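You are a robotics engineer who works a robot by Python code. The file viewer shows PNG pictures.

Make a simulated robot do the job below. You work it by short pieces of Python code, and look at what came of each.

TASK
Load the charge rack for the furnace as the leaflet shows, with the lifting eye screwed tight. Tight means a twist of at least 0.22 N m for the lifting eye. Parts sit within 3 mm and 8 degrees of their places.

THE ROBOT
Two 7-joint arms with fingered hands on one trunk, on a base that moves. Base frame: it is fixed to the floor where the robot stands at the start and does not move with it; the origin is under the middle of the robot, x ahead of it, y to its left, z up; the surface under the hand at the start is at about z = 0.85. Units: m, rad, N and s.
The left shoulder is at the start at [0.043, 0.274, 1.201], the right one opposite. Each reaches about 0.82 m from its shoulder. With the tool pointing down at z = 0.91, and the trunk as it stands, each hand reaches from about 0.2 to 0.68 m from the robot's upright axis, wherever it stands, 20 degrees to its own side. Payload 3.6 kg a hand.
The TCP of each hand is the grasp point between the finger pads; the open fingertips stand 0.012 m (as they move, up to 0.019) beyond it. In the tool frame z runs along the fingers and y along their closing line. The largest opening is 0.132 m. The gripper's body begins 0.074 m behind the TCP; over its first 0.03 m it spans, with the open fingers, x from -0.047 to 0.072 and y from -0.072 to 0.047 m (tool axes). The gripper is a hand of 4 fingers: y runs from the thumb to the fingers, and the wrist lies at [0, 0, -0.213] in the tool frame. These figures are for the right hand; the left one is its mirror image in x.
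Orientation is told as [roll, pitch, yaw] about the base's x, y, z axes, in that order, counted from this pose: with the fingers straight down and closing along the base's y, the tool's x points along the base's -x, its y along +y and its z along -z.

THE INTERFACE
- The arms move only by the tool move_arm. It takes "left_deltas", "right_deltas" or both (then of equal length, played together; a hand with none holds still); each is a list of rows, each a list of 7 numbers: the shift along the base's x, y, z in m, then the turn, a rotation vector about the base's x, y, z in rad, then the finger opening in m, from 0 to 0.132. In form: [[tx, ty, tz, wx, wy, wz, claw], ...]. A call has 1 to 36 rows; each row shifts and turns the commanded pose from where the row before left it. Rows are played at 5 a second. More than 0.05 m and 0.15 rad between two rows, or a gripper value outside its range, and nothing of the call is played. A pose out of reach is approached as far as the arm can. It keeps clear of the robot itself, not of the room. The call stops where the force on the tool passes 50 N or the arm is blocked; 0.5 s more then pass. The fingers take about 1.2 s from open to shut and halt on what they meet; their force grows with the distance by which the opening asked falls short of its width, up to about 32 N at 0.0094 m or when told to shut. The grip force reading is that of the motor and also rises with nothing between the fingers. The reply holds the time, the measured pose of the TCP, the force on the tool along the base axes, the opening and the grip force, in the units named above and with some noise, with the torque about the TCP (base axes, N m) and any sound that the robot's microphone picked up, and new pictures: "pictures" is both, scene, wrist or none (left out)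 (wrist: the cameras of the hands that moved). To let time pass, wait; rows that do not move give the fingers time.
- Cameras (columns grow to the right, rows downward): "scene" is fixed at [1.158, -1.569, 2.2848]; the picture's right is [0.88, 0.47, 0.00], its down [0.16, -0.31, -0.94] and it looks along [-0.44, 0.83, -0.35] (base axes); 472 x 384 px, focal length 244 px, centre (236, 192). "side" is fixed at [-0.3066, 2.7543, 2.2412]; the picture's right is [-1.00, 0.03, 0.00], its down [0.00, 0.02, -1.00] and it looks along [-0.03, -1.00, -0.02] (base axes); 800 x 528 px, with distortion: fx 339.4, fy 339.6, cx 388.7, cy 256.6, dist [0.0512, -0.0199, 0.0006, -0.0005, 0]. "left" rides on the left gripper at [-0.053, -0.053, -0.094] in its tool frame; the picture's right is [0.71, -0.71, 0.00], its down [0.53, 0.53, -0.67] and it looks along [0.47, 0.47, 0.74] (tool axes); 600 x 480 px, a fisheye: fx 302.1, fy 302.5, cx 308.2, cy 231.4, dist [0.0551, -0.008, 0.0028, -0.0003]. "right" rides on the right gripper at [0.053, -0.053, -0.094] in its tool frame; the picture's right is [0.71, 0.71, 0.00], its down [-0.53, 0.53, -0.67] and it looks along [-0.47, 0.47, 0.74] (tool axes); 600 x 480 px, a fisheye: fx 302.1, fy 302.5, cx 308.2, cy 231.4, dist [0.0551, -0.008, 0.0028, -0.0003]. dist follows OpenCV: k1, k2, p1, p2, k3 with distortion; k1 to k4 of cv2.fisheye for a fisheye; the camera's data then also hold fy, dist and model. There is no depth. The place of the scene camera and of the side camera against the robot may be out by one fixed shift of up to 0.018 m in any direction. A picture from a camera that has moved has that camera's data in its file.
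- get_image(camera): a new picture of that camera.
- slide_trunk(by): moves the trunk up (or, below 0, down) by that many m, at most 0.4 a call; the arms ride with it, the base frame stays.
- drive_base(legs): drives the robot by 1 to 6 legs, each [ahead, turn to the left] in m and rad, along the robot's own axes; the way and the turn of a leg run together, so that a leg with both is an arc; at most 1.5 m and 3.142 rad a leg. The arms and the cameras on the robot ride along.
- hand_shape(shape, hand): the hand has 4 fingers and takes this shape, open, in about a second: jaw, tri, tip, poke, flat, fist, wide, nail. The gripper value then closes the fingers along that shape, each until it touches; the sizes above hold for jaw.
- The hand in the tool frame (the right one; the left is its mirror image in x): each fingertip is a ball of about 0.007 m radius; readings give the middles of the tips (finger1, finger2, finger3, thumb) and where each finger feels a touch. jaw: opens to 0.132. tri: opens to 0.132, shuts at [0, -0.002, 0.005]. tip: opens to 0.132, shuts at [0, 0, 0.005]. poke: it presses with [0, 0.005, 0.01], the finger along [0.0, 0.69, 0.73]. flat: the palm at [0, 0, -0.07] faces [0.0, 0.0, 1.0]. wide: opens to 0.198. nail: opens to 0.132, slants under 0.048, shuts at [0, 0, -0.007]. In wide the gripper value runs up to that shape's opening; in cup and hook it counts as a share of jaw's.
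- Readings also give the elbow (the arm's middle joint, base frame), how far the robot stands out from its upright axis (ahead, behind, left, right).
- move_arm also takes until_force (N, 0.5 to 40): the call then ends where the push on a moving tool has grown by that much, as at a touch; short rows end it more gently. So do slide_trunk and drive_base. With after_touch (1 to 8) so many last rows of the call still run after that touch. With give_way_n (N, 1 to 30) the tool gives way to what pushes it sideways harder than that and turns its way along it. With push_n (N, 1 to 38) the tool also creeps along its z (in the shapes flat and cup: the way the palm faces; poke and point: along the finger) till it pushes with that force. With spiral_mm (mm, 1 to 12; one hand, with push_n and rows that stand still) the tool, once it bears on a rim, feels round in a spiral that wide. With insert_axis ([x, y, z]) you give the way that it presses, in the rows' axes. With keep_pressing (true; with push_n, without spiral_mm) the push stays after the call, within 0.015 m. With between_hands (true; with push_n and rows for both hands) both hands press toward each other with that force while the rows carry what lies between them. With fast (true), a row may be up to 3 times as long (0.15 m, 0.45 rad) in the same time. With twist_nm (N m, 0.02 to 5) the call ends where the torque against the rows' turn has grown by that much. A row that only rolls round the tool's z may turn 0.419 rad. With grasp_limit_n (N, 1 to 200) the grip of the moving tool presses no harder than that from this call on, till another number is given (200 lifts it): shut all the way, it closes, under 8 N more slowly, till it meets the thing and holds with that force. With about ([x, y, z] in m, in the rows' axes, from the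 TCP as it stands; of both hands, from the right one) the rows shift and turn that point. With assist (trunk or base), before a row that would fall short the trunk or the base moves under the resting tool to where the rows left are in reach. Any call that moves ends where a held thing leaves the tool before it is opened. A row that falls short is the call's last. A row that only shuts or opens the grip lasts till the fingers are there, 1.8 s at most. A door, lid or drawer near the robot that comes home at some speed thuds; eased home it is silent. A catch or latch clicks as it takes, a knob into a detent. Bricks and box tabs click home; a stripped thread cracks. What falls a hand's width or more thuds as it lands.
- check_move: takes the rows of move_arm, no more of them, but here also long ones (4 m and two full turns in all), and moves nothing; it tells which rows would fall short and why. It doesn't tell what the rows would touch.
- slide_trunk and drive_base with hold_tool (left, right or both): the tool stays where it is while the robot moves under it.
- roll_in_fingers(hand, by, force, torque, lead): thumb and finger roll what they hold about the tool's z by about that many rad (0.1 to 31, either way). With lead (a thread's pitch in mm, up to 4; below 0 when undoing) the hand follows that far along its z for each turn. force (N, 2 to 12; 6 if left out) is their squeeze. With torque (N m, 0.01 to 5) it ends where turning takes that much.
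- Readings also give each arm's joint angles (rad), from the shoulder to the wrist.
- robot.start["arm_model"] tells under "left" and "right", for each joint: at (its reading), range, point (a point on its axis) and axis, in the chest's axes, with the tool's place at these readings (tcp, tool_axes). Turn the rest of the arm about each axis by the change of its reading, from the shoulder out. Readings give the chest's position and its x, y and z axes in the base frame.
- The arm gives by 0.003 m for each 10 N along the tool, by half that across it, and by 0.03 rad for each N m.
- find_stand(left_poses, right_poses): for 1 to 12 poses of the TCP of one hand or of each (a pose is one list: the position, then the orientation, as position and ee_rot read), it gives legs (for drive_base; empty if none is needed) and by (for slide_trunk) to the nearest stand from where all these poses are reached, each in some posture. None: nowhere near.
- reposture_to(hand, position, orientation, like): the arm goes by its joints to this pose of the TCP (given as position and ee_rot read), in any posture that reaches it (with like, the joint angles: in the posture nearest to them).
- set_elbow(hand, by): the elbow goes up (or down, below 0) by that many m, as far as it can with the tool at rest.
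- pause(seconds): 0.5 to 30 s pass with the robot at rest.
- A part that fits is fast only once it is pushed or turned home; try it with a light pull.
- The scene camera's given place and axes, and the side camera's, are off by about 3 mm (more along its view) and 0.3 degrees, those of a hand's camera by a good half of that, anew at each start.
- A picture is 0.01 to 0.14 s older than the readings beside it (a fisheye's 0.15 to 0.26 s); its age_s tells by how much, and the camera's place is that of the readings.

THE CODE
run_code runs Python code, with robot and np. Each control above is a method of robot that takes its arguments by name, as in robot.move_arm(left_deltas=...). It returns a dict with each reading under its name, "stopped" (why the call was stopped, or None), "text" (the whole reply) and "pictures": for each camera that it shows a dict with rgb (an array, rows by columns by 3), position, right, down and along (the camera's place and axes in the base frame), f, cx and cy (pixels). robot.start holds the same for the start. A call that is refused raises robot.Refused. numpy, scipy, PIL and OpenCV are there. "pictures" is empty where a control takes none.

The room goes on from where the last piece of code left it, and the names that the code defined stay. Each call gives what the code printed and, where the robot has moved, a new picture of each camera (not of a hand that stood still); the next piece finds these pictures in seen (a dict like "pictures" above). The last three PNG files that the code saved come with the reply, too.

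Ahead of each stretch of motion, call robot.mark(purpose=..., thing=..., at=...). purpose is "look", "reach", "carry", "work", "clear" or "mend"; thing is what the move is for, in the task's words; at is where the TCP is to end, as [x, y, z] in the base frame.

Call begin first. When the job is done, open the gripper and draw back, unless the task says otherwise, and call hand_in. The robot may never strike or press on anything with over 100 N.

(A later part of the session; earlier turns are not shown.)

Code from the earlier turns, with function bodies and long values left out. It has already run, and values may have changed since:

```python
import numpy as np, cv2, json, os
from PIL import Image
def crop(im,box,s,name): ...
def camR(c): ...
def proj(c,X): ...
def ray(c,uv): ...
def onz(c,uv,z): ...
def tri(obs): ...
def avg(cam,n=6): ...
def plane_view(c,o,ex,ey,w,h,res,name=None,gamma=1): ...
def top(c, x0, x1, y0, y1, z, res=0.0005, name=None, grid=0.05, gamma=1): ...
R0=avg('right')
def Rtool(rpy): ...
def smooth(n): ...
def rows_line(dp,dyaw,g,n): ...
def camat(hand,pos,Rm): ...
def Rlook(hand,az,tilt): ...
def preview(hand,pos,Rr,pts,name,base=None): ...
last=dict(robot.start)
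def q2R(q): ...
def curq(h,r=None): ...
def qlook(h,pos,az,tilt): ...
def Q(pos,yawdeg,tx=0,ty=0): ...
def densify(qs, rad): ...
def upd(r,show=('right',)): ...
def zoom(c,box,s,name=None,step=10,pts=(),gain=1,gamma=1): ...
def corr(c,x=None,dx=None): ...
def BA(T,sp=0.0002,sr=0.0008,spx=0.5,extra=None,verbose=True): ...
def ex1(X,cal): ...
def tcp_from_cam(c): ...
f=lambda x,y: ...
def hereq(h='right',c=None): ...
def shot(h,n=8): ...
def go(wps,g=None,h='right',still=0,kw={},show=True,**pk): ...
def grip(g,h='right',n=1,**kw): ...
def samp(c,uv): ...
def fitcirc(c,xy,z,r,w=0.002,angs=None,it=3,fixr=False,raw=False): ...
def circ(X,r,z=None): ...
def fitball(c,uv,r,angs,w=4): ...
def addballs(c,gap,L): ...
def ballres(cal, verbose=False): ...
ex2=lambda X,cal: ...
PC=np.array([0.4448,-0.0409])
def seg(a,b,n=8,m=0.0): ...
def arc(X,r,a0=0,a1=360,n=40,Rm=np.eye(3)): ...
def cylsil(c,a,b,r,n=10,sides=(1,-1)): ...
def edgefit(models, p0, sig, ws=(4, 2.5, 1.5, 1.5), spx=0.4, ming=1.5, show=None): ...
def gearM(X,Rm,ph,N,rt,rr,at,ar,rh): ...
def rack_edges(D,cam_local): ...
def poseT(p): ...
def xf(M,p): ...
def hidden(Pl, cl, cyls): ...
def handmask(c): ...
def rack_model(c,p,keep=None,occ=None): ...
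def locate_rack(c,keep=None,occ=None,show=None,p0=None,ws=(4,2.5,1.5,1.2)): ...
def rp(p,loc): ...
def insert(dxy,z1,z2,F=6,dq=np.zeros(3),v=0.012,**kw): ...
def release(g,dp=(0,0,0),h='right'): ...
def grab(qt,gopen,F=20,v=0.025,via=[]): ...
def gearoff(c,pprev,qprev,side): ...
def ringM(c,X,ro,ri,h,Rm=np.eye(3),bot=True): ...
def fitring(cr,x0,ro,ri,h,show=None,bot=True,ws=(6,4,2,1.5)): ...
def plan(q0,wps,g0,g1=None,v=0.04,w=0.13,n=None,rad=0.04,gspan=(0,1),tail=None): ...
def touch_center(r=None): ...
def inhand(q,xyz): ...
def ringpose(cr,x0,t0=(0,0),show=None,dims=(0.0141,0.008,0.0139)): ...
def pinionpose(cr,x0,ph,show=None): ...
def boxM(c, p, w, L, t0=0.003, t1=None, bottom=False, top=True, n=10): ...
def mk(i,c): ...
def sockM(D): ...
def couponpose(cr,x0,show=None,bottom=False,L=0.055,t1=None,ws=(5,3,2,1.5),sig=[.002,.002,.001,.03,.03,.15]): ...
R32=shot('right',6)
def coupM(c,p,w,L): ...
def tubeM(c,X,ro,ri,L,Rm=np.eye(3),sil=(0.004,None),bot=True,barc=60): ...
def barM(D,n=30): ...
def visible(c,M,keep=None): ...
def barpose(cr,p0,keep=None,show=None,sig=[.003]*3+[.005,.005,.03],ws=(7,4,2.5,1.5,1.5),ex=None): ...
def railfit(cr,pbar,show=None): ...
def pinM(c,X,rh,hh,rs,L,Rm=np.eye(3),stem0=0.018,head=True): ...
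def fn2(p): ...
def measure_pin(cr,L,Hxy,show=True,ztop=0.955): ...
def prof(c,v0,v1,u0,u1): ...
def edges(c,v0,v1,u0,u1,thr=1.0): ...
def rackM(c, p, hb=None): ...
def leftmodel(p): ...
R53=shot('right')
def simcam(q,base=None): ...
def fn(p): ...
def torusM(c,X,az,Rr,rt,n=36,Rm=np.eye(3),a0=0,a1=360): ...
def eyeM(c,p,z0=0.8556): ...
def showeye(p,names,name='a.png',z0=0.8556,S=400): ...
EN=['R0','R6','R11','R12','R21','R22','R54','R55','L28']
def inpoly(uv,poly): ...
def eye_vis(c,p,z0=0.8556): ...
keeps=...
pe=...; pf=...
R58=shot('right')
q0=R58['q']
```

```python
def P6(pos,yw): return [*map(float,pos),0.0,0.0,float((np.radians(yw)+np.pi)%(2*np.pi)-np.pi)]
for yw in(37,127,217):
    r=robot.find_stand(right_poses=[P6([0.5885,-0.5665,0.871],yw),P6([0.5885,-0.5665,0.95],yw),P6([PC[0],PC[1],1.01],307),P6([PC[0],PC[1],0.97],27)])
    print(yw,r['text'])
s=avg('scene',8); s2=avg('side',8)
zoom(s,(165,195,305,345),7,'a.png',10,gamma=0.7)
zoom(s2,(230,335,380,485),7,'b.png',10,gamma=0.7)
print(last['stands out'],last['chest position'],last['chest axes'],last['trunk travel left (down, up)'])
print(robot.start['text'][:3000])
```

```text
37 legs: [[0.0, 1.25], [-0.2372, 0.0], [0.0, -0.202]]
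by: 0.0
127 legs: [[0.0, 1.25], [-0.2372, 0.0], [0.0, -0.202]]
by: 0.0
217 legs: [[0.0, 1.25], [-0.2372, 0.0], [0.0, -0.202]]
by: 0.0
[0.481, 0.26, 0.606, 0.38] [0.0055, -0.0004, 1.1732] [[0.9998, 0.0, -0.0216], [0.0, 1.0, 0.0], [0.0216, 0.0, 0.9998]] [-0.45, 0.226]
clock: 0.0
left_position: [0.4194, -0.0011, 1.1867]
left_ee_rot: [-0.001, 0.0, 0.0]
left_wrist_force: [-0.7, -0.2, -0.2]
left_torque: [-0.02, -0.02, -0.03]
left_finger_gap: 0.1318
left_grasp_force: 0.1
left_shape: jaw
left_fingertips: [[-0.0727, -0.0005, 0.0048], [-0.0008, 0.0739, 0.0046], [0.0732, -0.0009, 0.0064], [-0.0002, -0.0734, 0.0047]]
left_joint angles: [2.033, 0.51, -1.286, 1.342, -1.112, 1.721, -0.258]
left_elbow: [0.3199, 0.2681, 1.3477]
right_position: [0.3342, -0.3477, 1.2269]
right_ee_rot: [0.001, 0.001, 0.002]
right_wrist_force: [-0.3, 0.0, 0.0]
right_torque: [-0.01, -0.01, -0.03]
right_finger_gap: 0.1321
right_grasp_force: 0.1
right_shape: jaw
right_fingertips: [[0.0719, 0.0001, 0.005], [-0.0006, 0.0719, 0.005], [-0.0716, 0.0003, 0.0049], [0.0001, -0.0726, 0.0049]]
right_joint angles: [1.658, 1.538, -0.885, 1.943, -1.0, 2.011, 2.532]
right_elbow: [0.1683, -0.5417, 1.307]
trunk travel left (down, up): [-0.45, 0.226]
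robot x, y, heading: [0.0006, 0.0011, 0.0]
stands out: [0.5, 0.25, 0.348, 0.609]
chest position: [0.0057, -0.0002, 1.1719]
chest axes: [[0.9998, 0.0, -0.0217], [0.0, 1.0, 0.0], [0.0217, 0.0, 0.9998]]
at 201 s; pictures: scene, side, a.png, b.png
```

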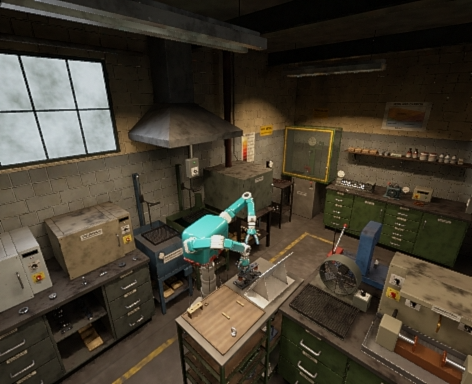

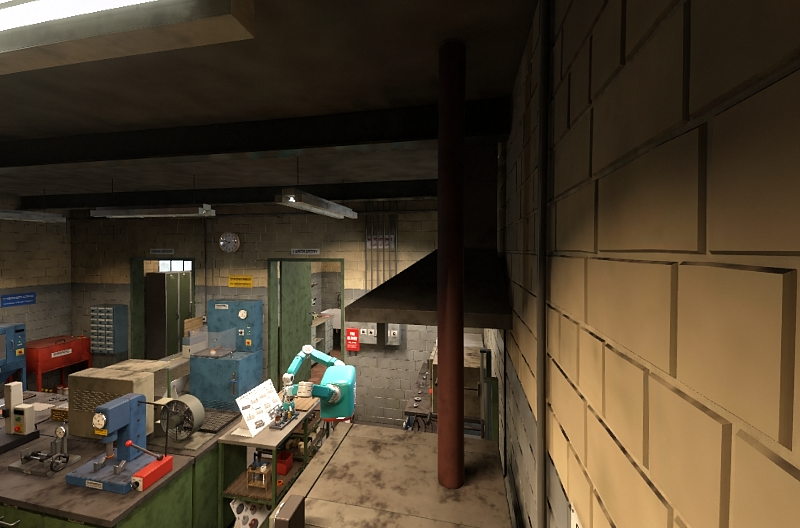

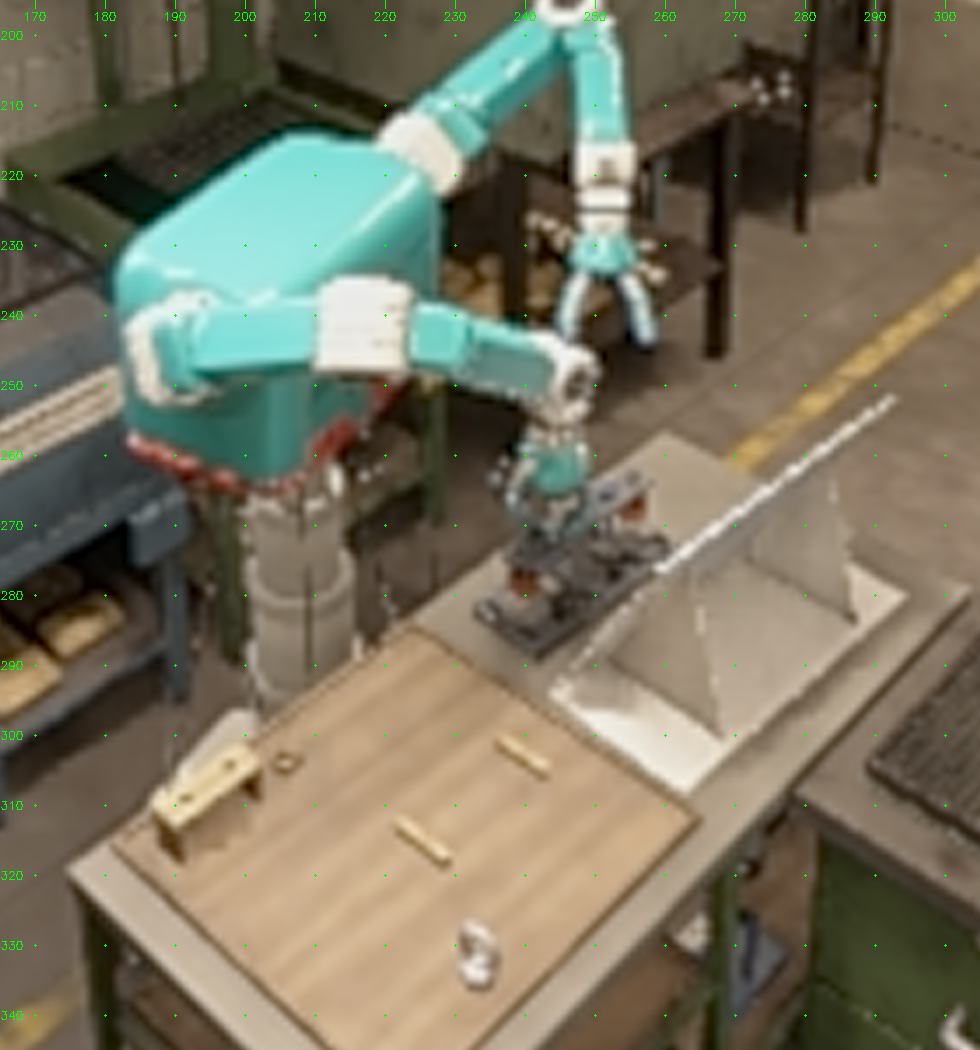

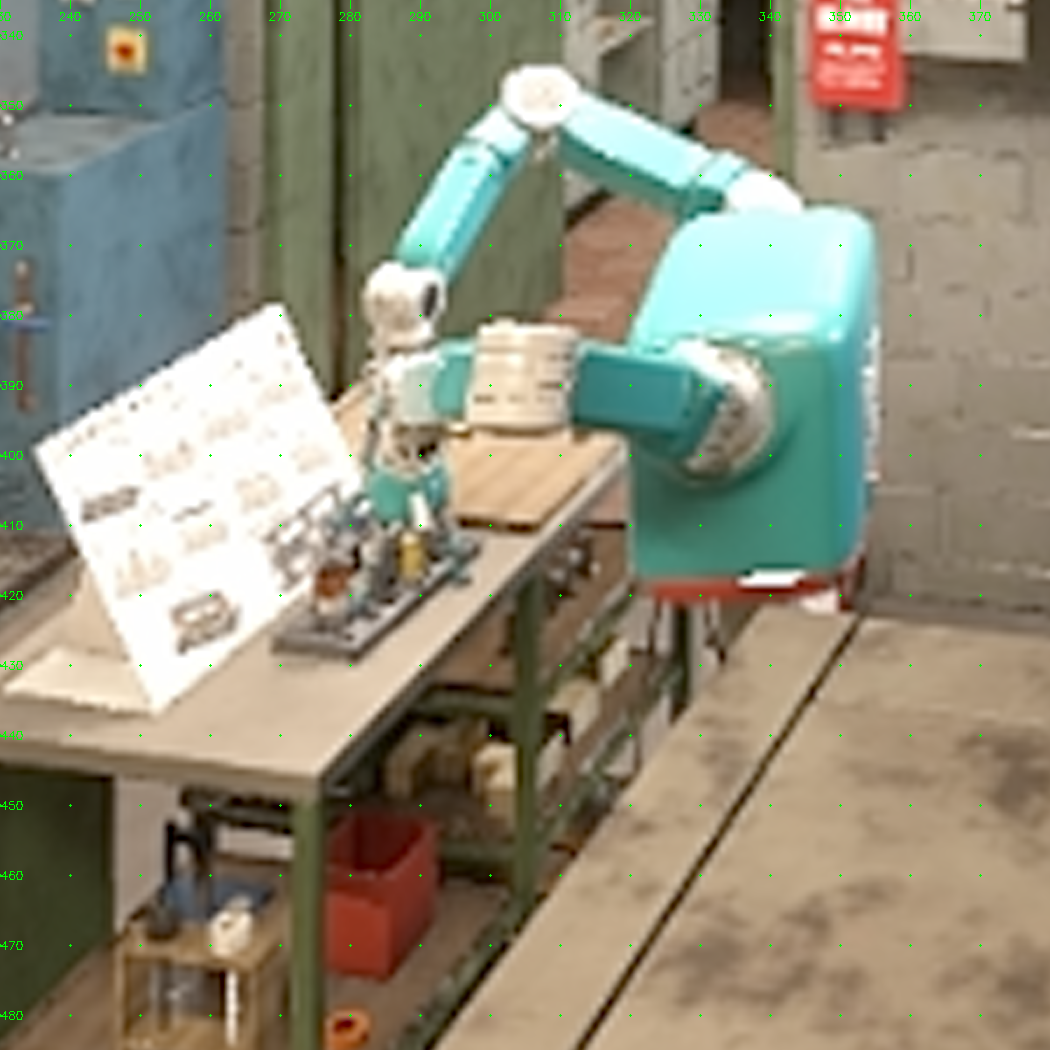

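```python
q0=hereq()
for tgt in([0.555,-0.55,1.105],[0.545,-0.545,1.105],[0.535,-0.54,1.105]):
    rows=plan(q0,[Q([q0[0],q0[1],1.02],27),Q([0.43,-0.29,1.075],60),Q(tgt,127)],0.04,w=0.14,v=0.045,rad=0.03)
    print(tgt,len(rows),robot.check_move(right_deltas=rows[:36])['text'][:400])
```

```text
[0.555, -0.55, 1.105] 18 every row is in reach
right fingertips at the last pose, as now bent (base frame): [[0.563, -0.562, 1.101], [0.542, -0.558, 1.1], [0.545, -0.538, 1.102], [0.565, -0.54, 1.1]]
[0.545, -0.545, 1.105] 18 every row is in reach
right fingertips at the last pose, as now bent (base frame): [[0.553, -0.557, 1.101], [0.532, -0.553, 1.1], [0.535, -0.533, 1.102], [0.555, -0.535, 1.1]]
[0.535, -0.54, 1.105] 18 every row is in reach
right fingertips at the last pose, as now bent (base frame): [[0.543, -0.552, 1.101], [0.522, -0.548, 1.1], [0.525, -0.528, 1.102], [0.545, -0.53, 1.1]]
at 201 s; pictures: scene, side
```

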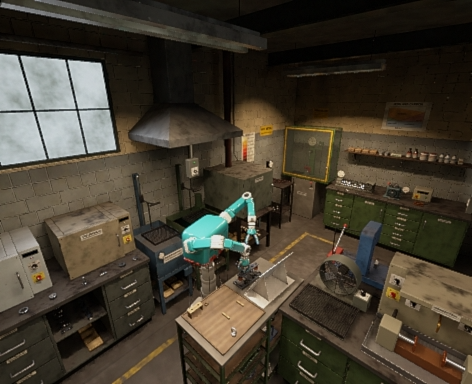

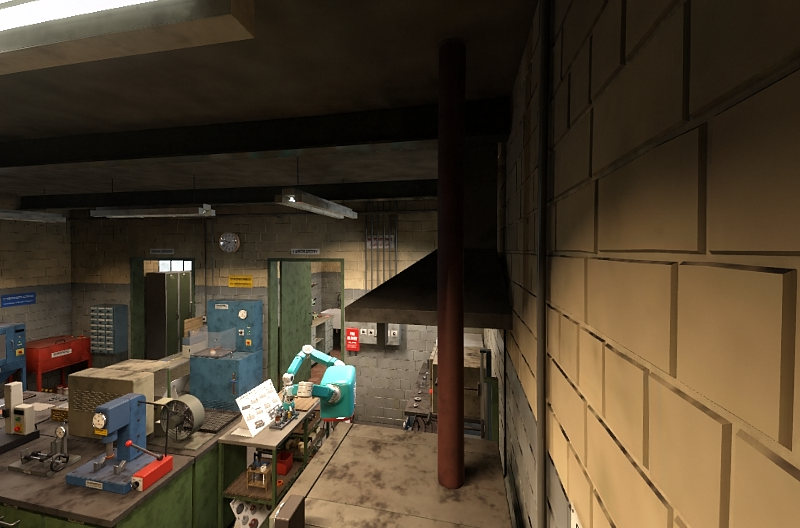

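```python
print('table edge',onz(s,[[259,256.5],[175,319]],0.85),onz(s2,[[275.5,446]],0.85))
for z in(0.98,1.0,1.03): print(z,'chest corner',onz(s,[[206,264.5],[222,249]],z),onz(s2,[[321,418]],z))
print(tri([(s,(222,249)),(s2,(321,418))]))
```

```text
table edge [[ 0.4075  0.3302  0.85  ]
 [ 0.1735 -0.625   0.85  ]] [[0.4288 0.2879 0.85  ]]
0.98 chest corner [[ 0.1219 -0.1582  0.98  ]
 [ 0.1225  0.1046  0.98  ]] [[0.1288 0.1652 0.98  ]]
1.0 chest corner [[ 0.1377 -0.1798  1.    ]
 [ 0.1384  0.0789  1.    ]] [[0.1219 0.2062 1.    ]]
1.03 chest corner [[ 0.1616 -0.2123  1.03  ]
 [ 0.1622  0.0404  1.03  ]] [[0.1115 0.2678 1.03  ]]
(array([0.1243, 0.123 , 0.9649]), [array([1.2, 0.4]), array([ 1.5, -0.7])])
at 201 s; pictures: none, as the robot has not moved
```

```python
robot.mark(purpose='clear',thing='second blue pin',at=[0.431,-0.089,1.02])
release(0.036,dp=(0,0,0.0015))
robot.mark(purpose='reach',thing='lifting eye',at=[0.5885,-0.5665,0.871])
q0=hereq()
go([Q([q0[0],q0[1],1.025],27),Q([0.43,-0.29,1.078],60),Q([0.55,-0.548,1.112],127)],g=0.062,w=0.14,v=0.045,rad=0.03,gspan=(0.25,0.8))
r=robot.slide_trunk(by=-0.15,hold_tool='left'); upd(r,('right','left')); print(r['text'])
R59=shot('right'); c59=corr(R59); L31=shot('left'); print(R59['q'],L31['q'])
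zoom(L31,(205,180,365,320),7,'a.png',10,gamma=0.7)
```

```text
right p [ 0.4291 -0.0894  0.9707] tilt [-0.     0.005] yaw 27.1 F [0.3, 0.6, 0.3] T [0.03, -0.02, -0.01] gap 0.0351 gf 0.1 | stop: None t 201.4
right p [ 0.5494 -0.549   1.1123] tilt [0.004 0.006] yaw 127.1 F [-0.1, 0.4, 0.2] T [-0.02, 0.02, 0.01] gap 0.062 gf 0.0 | stop: None t 205.4
   n 18 cam-tcp [ 0.551  -0.5481  1.111 ] err mm [ 1.  -0.1 -1. ] tilt [0.0044 0.0035]
right p [ 0.5486 -0.5487  0.963 ] tilt [0.003 0.005] yaw 126.9 F [0.0, -0.3, -0.1] T [0.01, -0.02, -0.03] gap 0.062 gf 0.1 | stop: None t 208.3
left p [0.3495 0.2305 1.0386] tilt [-0.365 -0.191] yaw 162.3 F [-0.5, -0.6, 0.9] T [0.01, -0.01, -0.02] gap 0.1318 gf 0.1 | stop: None t 208.3
clock: 208.3
left_position: [0.3495, 0.2305, 1.0386]
left_ee_rot: [0.298, 0.289, 2.876]
left_wrist_force: [-0.5, -0.6, 0.9]
left_torque: [0.01, -0.01, -0.02]
left_finger_gap: 0.1318
left_grasp_force: 0.1
left_shape: jaw
left_fingertips: [[-0.0727, -0.0005, 0.0048], [-0.0008, 0.0739, 0.0046], [0.0732, -0.0009, 0.0064], [-0.0002, -0.0734, 0.0047]]
left_joint angles: [2.484, 1.646, -1.847, 2.244, -0.888, 1.204, 2.255]
left_elbow: [0.1368, 0.5358, 1.2055]
right_position: [0.5486, -0.5487, 0.963]
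right_ee_rot: [0.002, -0.005, 2.215]
right_wrist_force: [0.0, -0.3, -0.1]
right_torque: [0.01, -0.02, -0.03]
right_finger_gap: 0.062
right_grasp_force: 0.1
right_shape: jaw
right_fingertips: [[0.0366, 0.0005, 0.0055], [-0.0005, 0.0364, 0.0046], [-0.0367, -0.0005, 0.0053], [0.0001, -0.0388, 0.0048]]
right_joint angles: [1.686, 1.265, -1.396, 0.812, -1.391, 1.756, -0.728]
right_elbow: [0.2689, -0.4966, 1.122]
trunk travel left (down, up): [-0.3, 0.376]
robot x, y, heading: [0.0006, 0.0012, 0.0]
stands out: [0.655, 0.261, 0.609, 0.606]
chest position: [0.0206, -0.0001, 1.0231]
chest axes: [[0.9954, 0.0, -0.0956], [0.0, 1.0, 0.0], [0.0956, 0.0, 0.9954]]
[ 0.5497 -0.5481  0.962   0.0025  0.0035  2.2157] [ 0.3509  0.2325  1.0378 -0.3662 -0.189   2.8321]
at 208 s; pictures: scene, right, side, a.png
```

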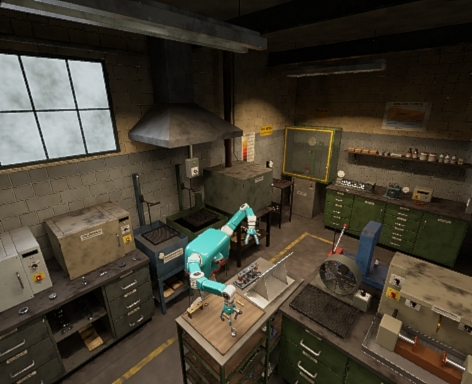

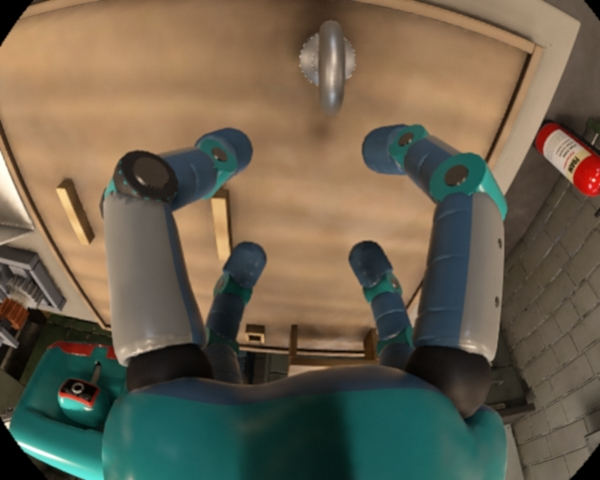

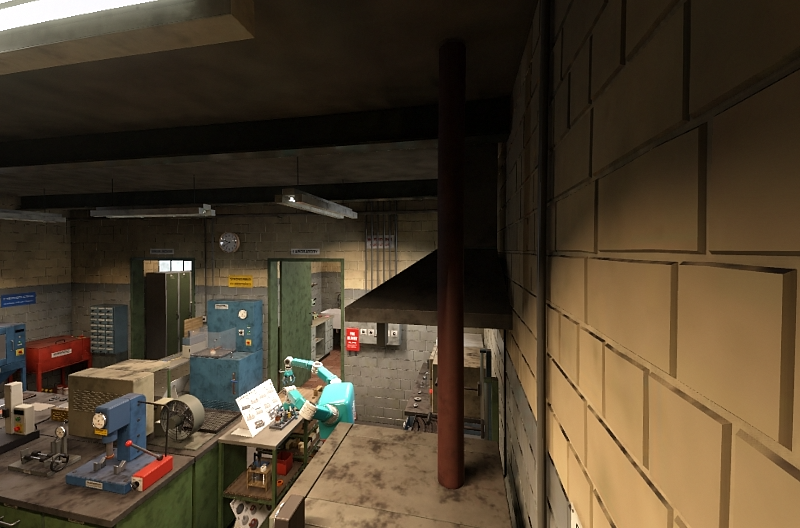

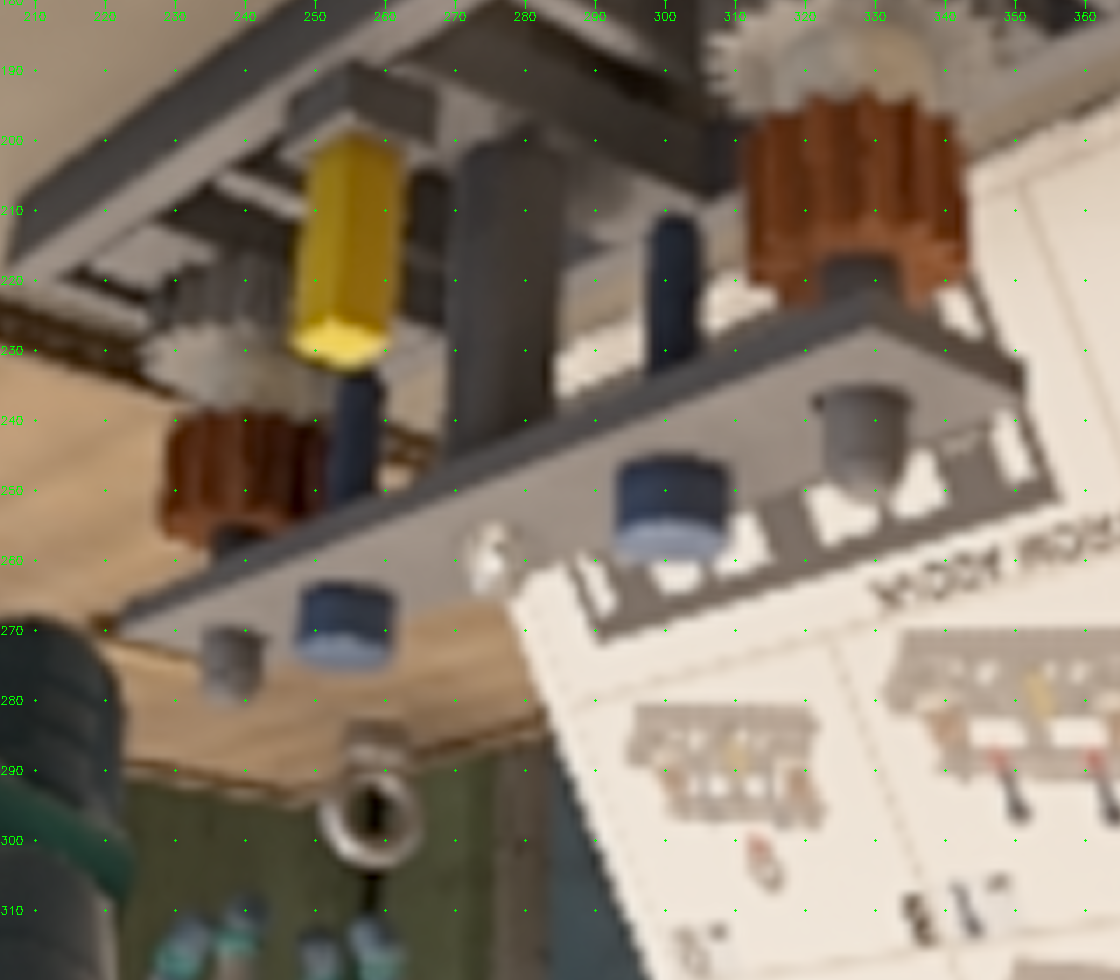

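```python
c=c59
pe=np.array([0.5875,-0.5665,np.radians(-8),0.015,0.014,0.0395,0.018,0.0053])
def topM(c,p):
    M=eyeM(c,p); ok=eye_vis(c,pe)
    X=np.array([p[0],p[1],0.8556+p[4]]); az=np.degrees(p[2])
    return np.vstack([M[:72][ok[:72]],arc(X,p[3],az+35,az+145,14),arc(X,p[3],az-145,az-35,14)])
pf,sd,rms=edgefit([(c,lambda p:topM(c,p))],pe,[.003,.003,.05,.001,.0005,.001,.001,.0005],ws=(6,4,2.5,1.5,1.5),show=['a.png'])
print(np.round(pf,4),np.degrees(pf[2]),np.round(sd*1e3,2),rms)
q0=R59['q']
for dz in(0.871,0.88,0.91):
    rows=plan(q0,[Q([pf[0],pf[1],0.945],127),Q([pf[0],pf[1],dz],127)],0.062,v=0.02,rad=0.01)
    print(len(rows),robot.check_move(right_deltas=rows)['text'][:400])
for ex in(0.003,0.006,0.01,0.015):
    rows=plan(q0,[Q([pf[0]+ex*.88,pf[1]-ex*.47,0.945],127),Q([pf[0]+ex*.88,pf[1]-ex*.47,0.871],127)],0.062,v=0.02,rad=0.01)
    print(ex,robot.check_move(right_deltas=rows)['text'][:300])
```

```text
[ 0.5907 -0.5655 -0.1294  0.0164  0.0142  0.0376  0.019   0.0054] -7.411940965305176 [0.19 0.07 3.7  0.1  0.55 1.09 0.26 0.07] 0.23637076967165807
8 right hand would fall short: row 3 (row 3: the arm is stretched; short by 0.007 m and 0.0 rad; another posture of the arm reaches the last pose; with assist the robot looks for a place from which the rows are in reach)
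right fingertips at the last pose, as now bent (base frame): [[0.612, -0.595, 0.866], [0.561, -0.588, 0.866], [0.568, -0.536, 0.866], [0.62, -0.543, 0.866]]
8 right hand would fall short: row 3, 4 (row 3: the arm is stretched; short by 0.004 m and 0.0 rad; another posture of the arm reaches the last pose; with assist the robot looks for a place from which the rows are in reach)
right fingertips at the last pose, as now bent (base frame): [[0.612, -0.595, 0.875], [0.561, -0.588, 0.875], [0.568, -0.536, 0.875], [0.62, -0.543, 0.875]]
7 right hand would fall short: row 4 (row 4: the arm is stretched; short by 0.013 m and 0.0 rad; no clear posture reaches the last pose from here; it does with the base 0.1 m ahead and 0.0 to the left; it does with the tool turned by [-0.035, -0.262, 0.0] rad about the base axes; with assist the robot looks for a place from which the rows are in reach)
right fingertips at the last pose, as now bent 
0.003 right hand would fall short: row 4 (row 4: the arm is stretched; short by 0.015 m and 0.0 rad; the last pose is in reach with the trunk moved by -0.05 m; with assist the robot looks for a place from which the rows are in reach)
right fingertips at the last pose, as now bent (base frame): [[0.615, -0
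0.006 right hand would fall short: row 3, 4 (row 3: the arm is stretched; short by 0.004 m and 0.0 rad; no clear posture reaches the last pose from here; it does with the base 0.1 m ahead and 0.0 to the left; it does with the tool turned by [-0.035, -0.262, 0.0] rad about the base axes; with assist the ro
0.01 right hand would fall short: row 3, 4 (row 3: the arm is stretched; short by 0.005 m and 0.0 rad; no clear posture reaches the last pose from here; it does with the base 0.1 m ahead and 0.0 to the left; it does with the tool turned by [-0.07, -0.524, 0.0] rad about the base axes; with assist the rob
0.015 right hand would fall short: row 3, 4 (row 3: the arm is stretched; short by 0.008 m and 0.0 rad; no clear posture reaches the last pose from here; it does with the base 0.1 m ahead and 0.0 to the left; it does with the tool turned by [-0.07, -0.524, 0.0] rad about the base axes; with assist the rob
at 208 s; pictures: scene, side, a.png
```

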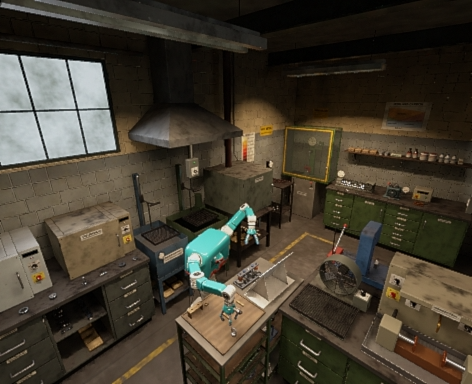

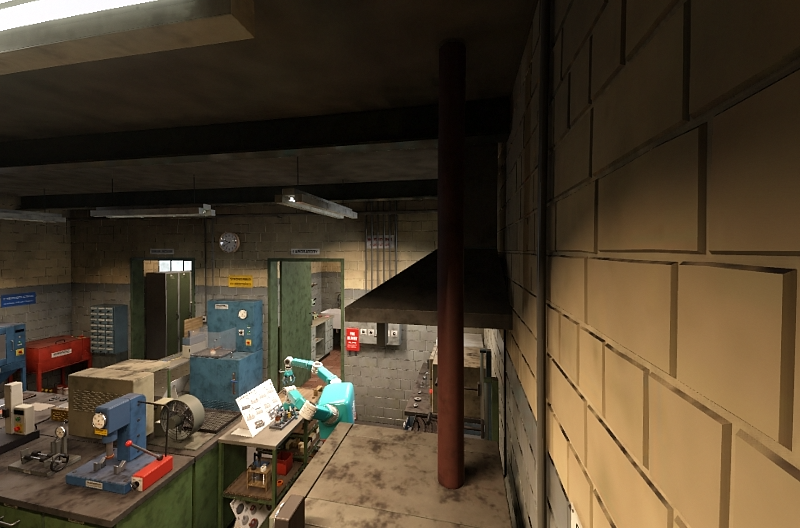

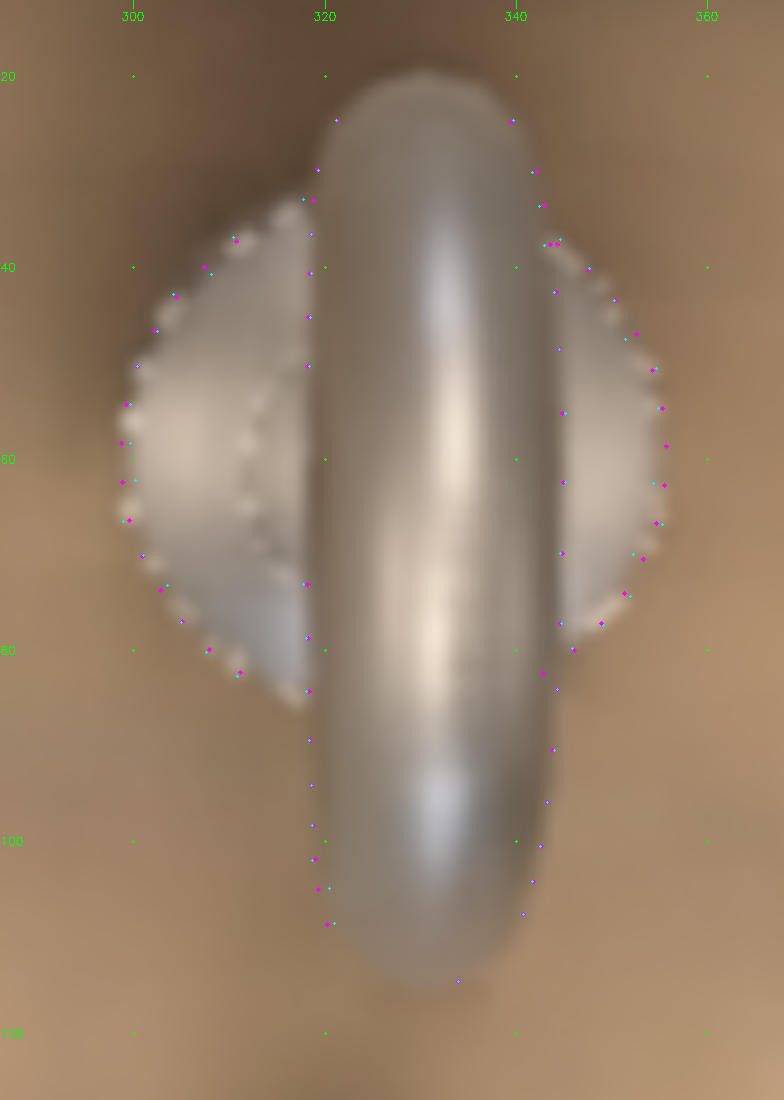

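```python
def circ(r,z,cx=0): return arc([cx,0,z],r,n=90)[:,:3]
cands=[]
for nme in [k for k in globals() if k[0] in 'RL' and k[1:].isdigit()]:
    cc=globals()[nme]
    if not isinstance(cc,dict) or 'position' not in cc: continue
    uv=proj(cc,[0.24,-0.06,0.2]); pos=np.asarray(cc['position'])
    # is the line of sight free of the table?
    d=np.array([0.24,-0.06,0.2])-pos; t=(0.85-pos[2])/d[2]; X=pos+t*d; m=X[0]*0.971-X[1]*0.238
    if 20<uv[0]<580 and 10<uv[1]<350: cands.append((round(m,3),nme,np.round(uv)))
print(sorted(cands,key=lambda a:a[0])[:12])
nm=[a[1] for a in sorted(cands,key=lambda a:a[0])[:2]]
for k,f in zip(nm,('a.png','b.png')):
    zoom(globals()[k],(0,0,600,480),2,f,0,pts=[circ(0.25,0.1),circ(0.25,0.25)],gamma=0.6)
```

```text
[(0.312, 'R34', array([442.,  81.])), (0.314, 'R32', array([437.,  91.])), (0.314, 'R33', array([444.,  84.])), (0.318, 'R0', array([383.,  67.])), (0.353, 'R1', array([364., 125.])), (0.358, 'R29', array([357., 155.])), (0.362, 'R30', array([356., 162.])), (0.363, 'R2', array([368., 135.])), (0.363, 'R31', array([356., 161.])), (0.365, 'R3', array([368., 137.])), (0.377, 'R8', array([376.,  40.])), (0.379, 'R27', array([374.,  37.]))]
at 208 s; pictures: a.png, b.png
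```

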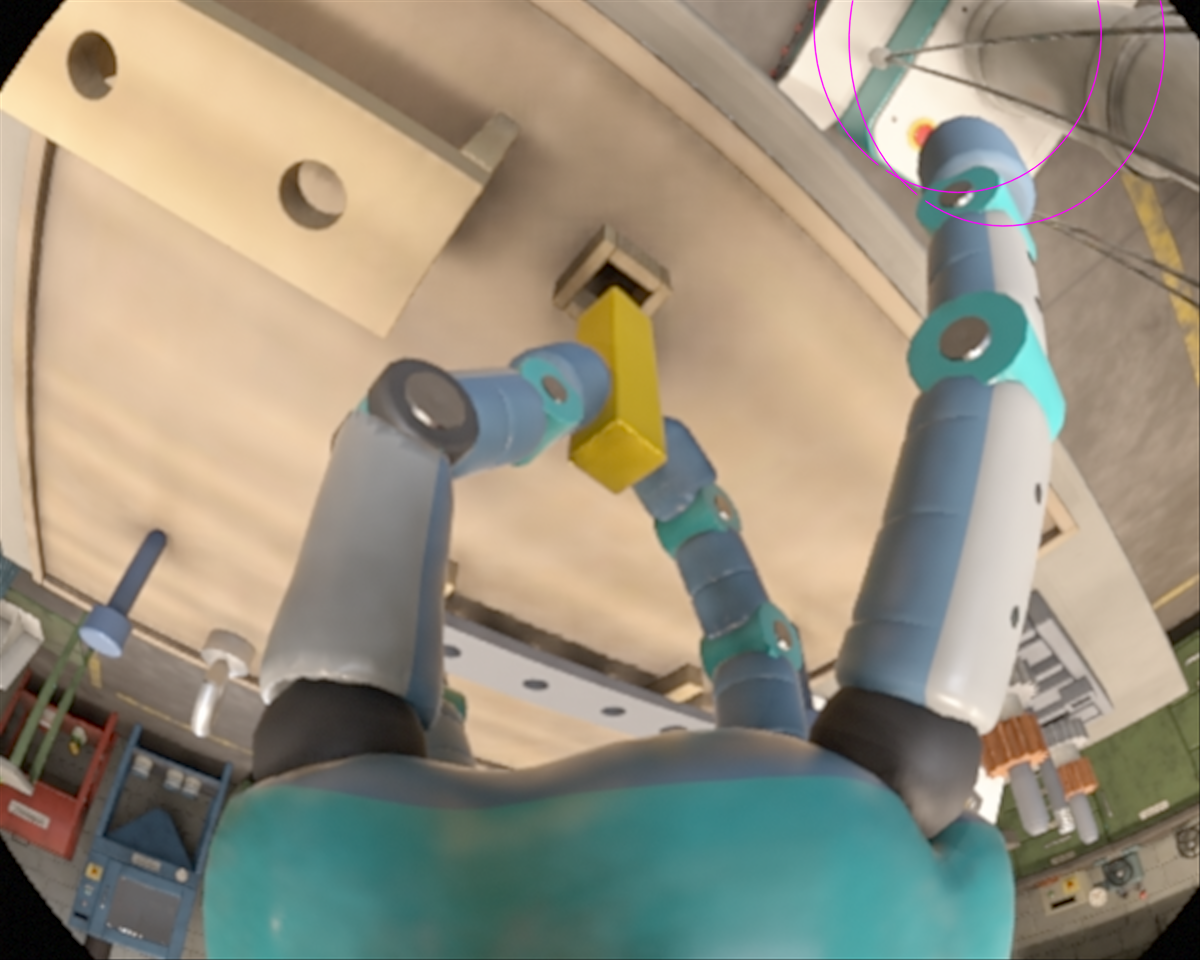

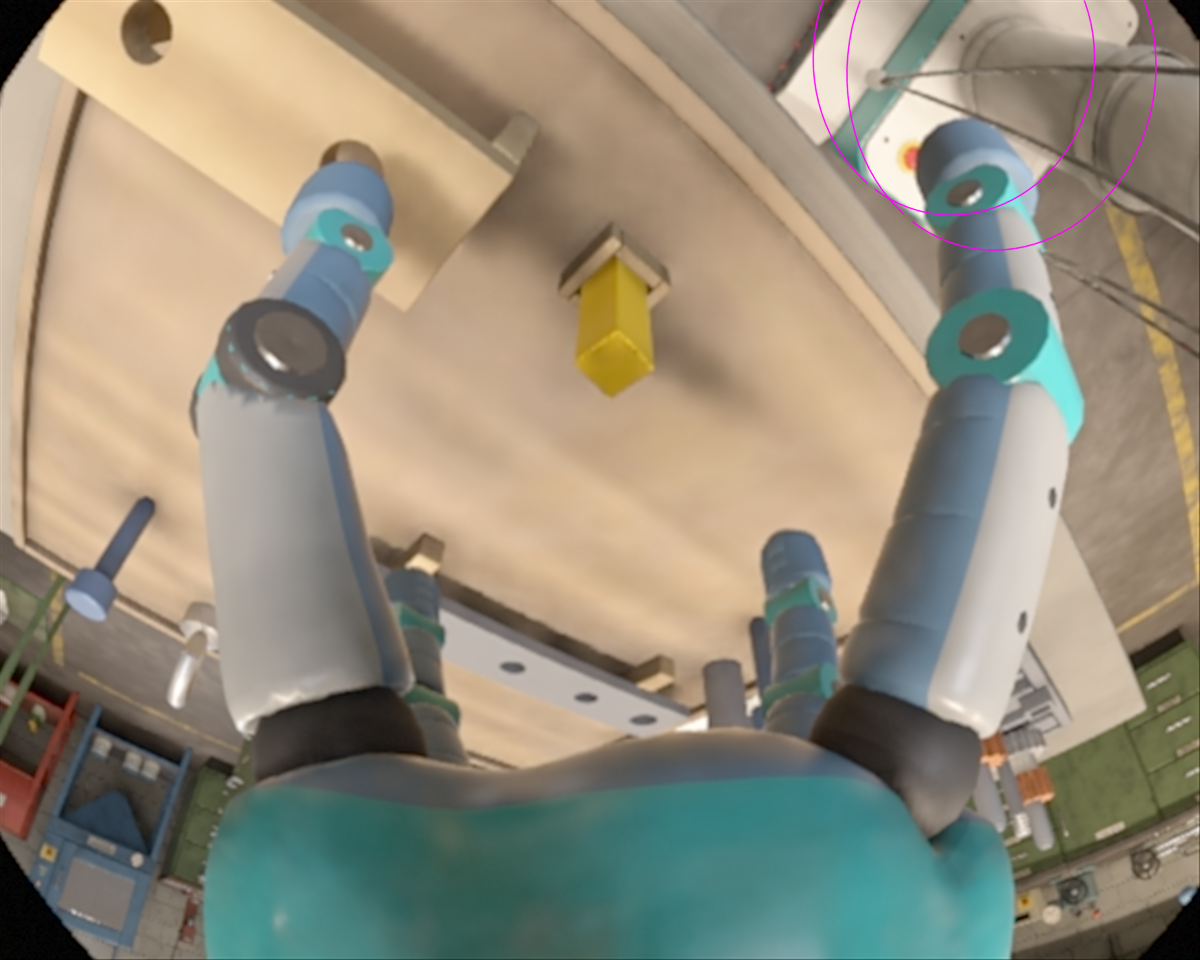

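```python
ims=[]
for nme in ['R32','R0','R29','R49','R6','R57']:
    cc=corr(globals()[nme]) 
    im=top(cc,-0.35,0.45,-0.45,0.45,0.25,res=0.002,grid=0.1,gamma=0.7); cv2.putText(im,nme,(40,390),0,0.7,(255,255,0),2); ims.append(im); print(nme,np.round(cc['position'],3))
Image.fromarray(np.vstack([np.hstack(ims[:3]),np.hstack(ims[3:])])).save('a.png')
zoom(corr(R32),(370,0,600,130),5.5,'b.png',10,gamma=0.8)
zoom(corr(R0),(330,0,560,130),5.5,'c.png',10,gamma=0.8)
```

```text
R32 [ 0.225 -0.479  1.03 ]
R0 [ 0.281 -0.402  1.318]
R29 [ 0.274 -0.522  1.033]
R49 [ 0.398 -0.361  1.042]
R6 [ 0.32  -0.599  1.042]
R57 [ 0.407 -0.159  1.112]
at 208 s; pictures: a.png, b.png, c.png
```

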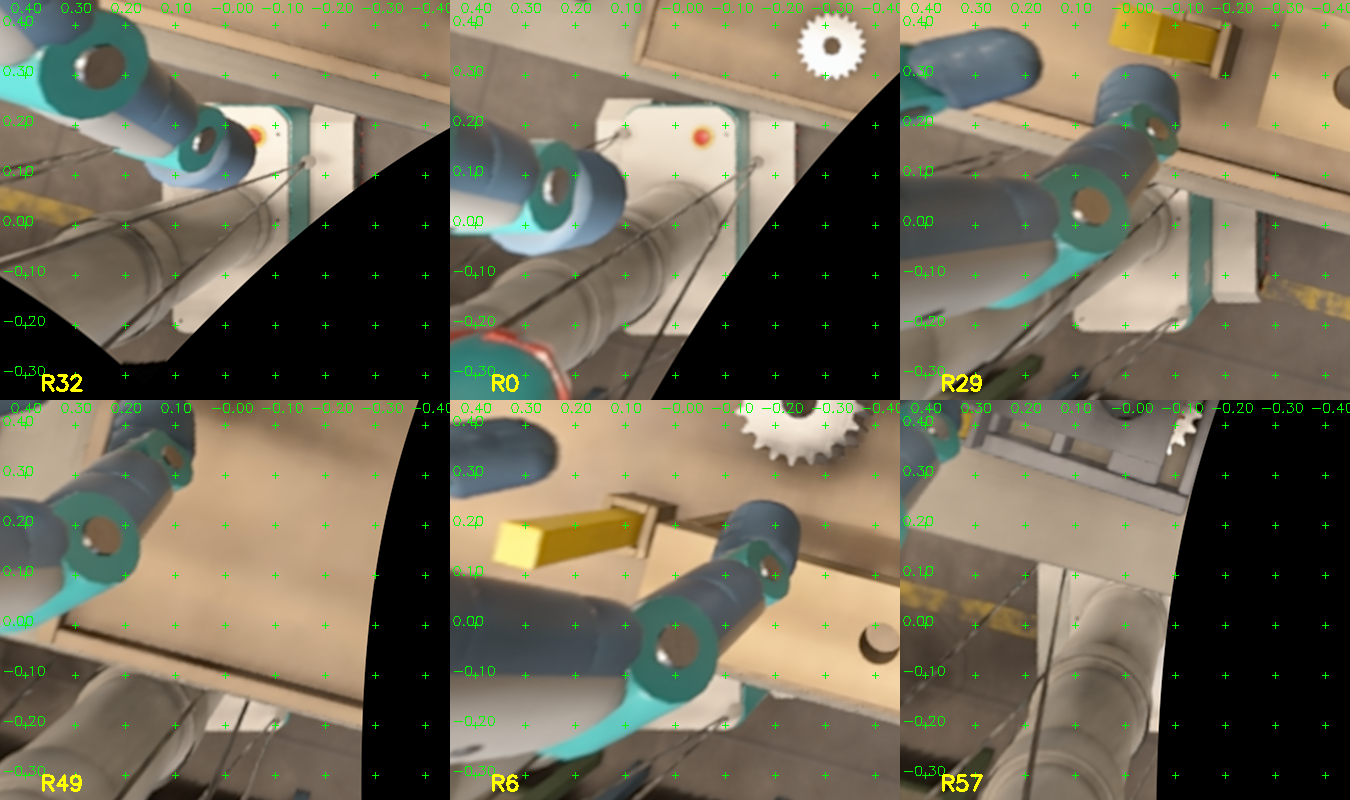

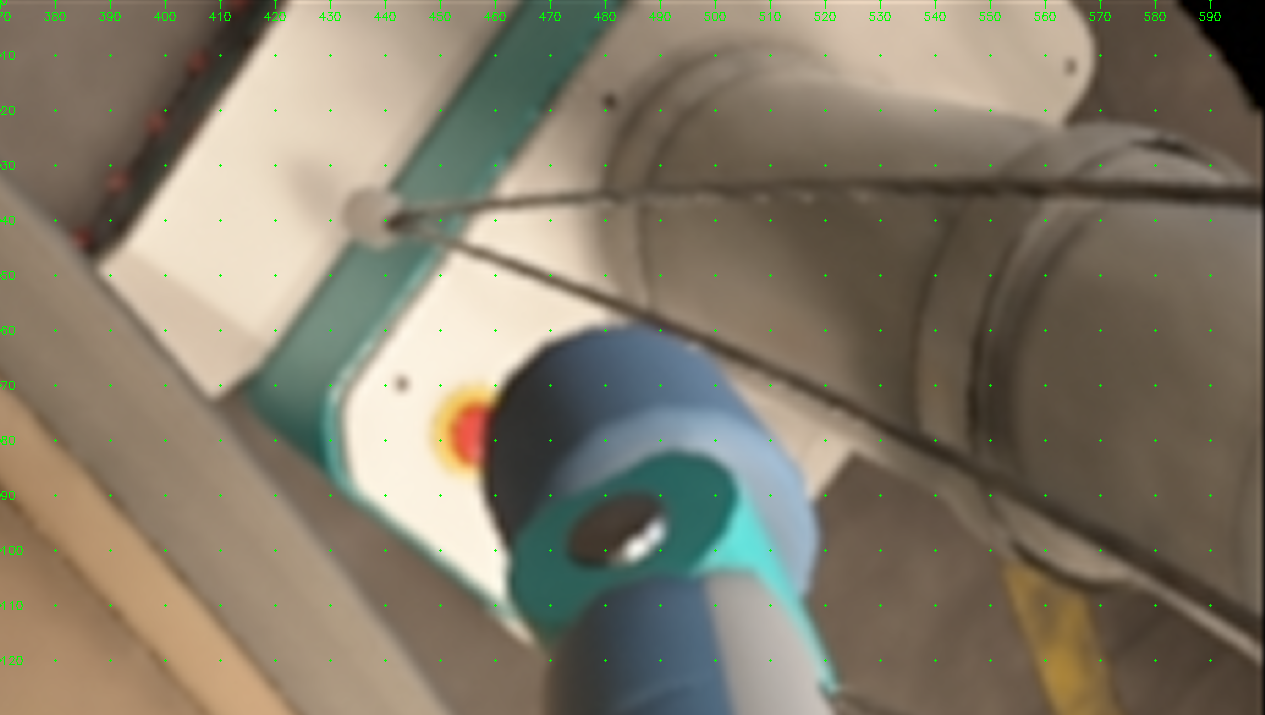

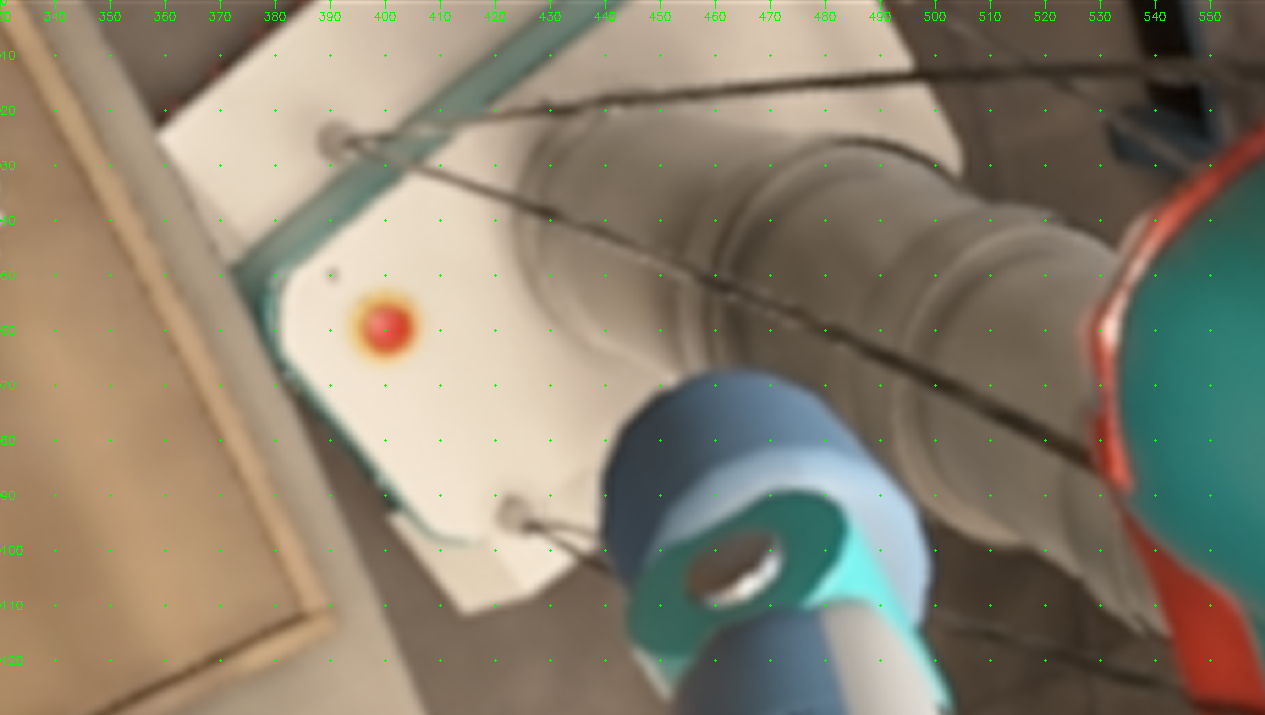

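```python
EY=np.array([0.5905,-0.5655]); eo=np.array([np.cos(np.radians(-28.5)),np.sin(np.radians(-28.5))])
def Qt(pos,yw,t,az=-28.5):
    a=np.radians(az); t=np.radians(t); return Q(pos,yw,np.sin(a)*t,-np.cos(a)*t)
q0=hereq()
for t in(0,1,1.5,2,3):
    out=[]
    for ex in(0,0.002,0.004,0.006,0.008,0.010):
        rows=plan(q0,[Qt([*(EY+(ex-0.006)*eo),0.94],127,t+3.5),Qt([*(EY+ex*eo),0.895],127,t+1.5),Qt([*(EY+ex*eo),0.871],127,t)],0.062,v=0.02,rad=0.01)
        tx=robot.check_move(right_deltas=rows)['text']; out.append('ok' if tx.startswith('every') else tx[28:42]+'/%d'%len(rows))
    print(t,out)
```

```text
0 ['ok', 'ok', ' row 8 (row 8:/8', ' row 7 (row 7:/8', ' row 6, 8 (row/8', ' row 6, 7, 9 (/9']
1 ['ok', 'ok', 'ok', 'ok', ' row 7 (row 7:/8', ' row 7, 9 (row/9']
1.5 ['ok', 'ok', 'ok', 'ok', 'ok', ' row 8 (row 8:/9']
2 ['ok', 'ok', 'ok', 'ok', 'ok', ' row 8 (row 8:/9']
3 ['ok', 'ok', 'ok', 'ok', 'ok', 'ok']
at 208 s; pictures: scene, side
```

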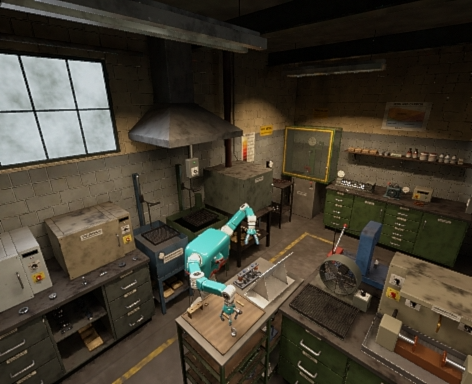

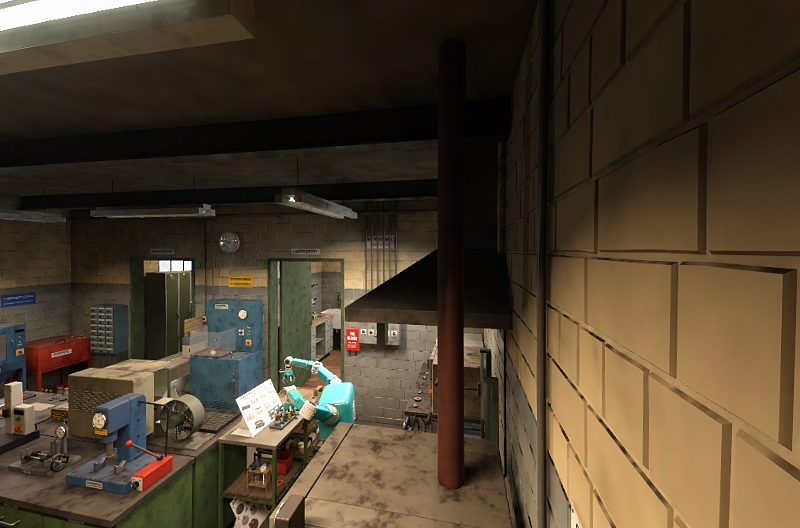

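```python
wps=[Qt([*(EY-0.005*eo),0.946],127,4.7),Qt([*EY,0.897],127,2.6),Qt([*EY,0.876],127,1.4)]
rows=plan(hereq(),wps,0.062,0.056,v=0.018,rad=0.01,gspan=(0.6,1))
tx=robot.check_move(right_deltas=rows)['text']; print(tx[:200])
assert tx.startswith('every')
go(wps,g=0.056,v=0.018,rad=0.01,gspan=(0.6,1))
R60=shot('right'); c60=c=corr(R60); print(R60['q'],last['right_joint angles'],last['chest position'])
zoom(c,(215,130,400,340),5,'a.png',10,gamma=0.8,pts=[arc([*EY,0.8556],0.016)[:,:3],arc([*EY,0.8696],0.016)[:,:3]])
```

```text
every row is in reach
right fingertips at the last pose, as now bent (base frame): [[0.612, -0.595, 0.872], [0.56, -0.588, 0.87], [0.568, -0.536, 0.87], [0.62, -0.543, 0.871]]
right p [ 0.5914 -0.5663  0.8764] tilt [-0.012 -0.028] yaw 127.0 F [0.1, -0.1, -0.3] T [-0.03, 0.02, -0.03] gap 0.0552 gf 0.0 | stop: None t 210.6
   n 9 cam-tcp [ 0.5919 -0.5669  0.8751] err mm [ 1.4 -1.4 -0.9] tilt [-0.0129 -0.0282]
[ 0.5919 -0.5669  0.8751 -0.0129 -0.0282  2.2144] [1.55, 1.042, -1.396, 0.442, -1.412, 1.59, -0.92] [0.0208, -0.0003, 1.023]
at 211 s; pictures: scene, right, side, a.png
```

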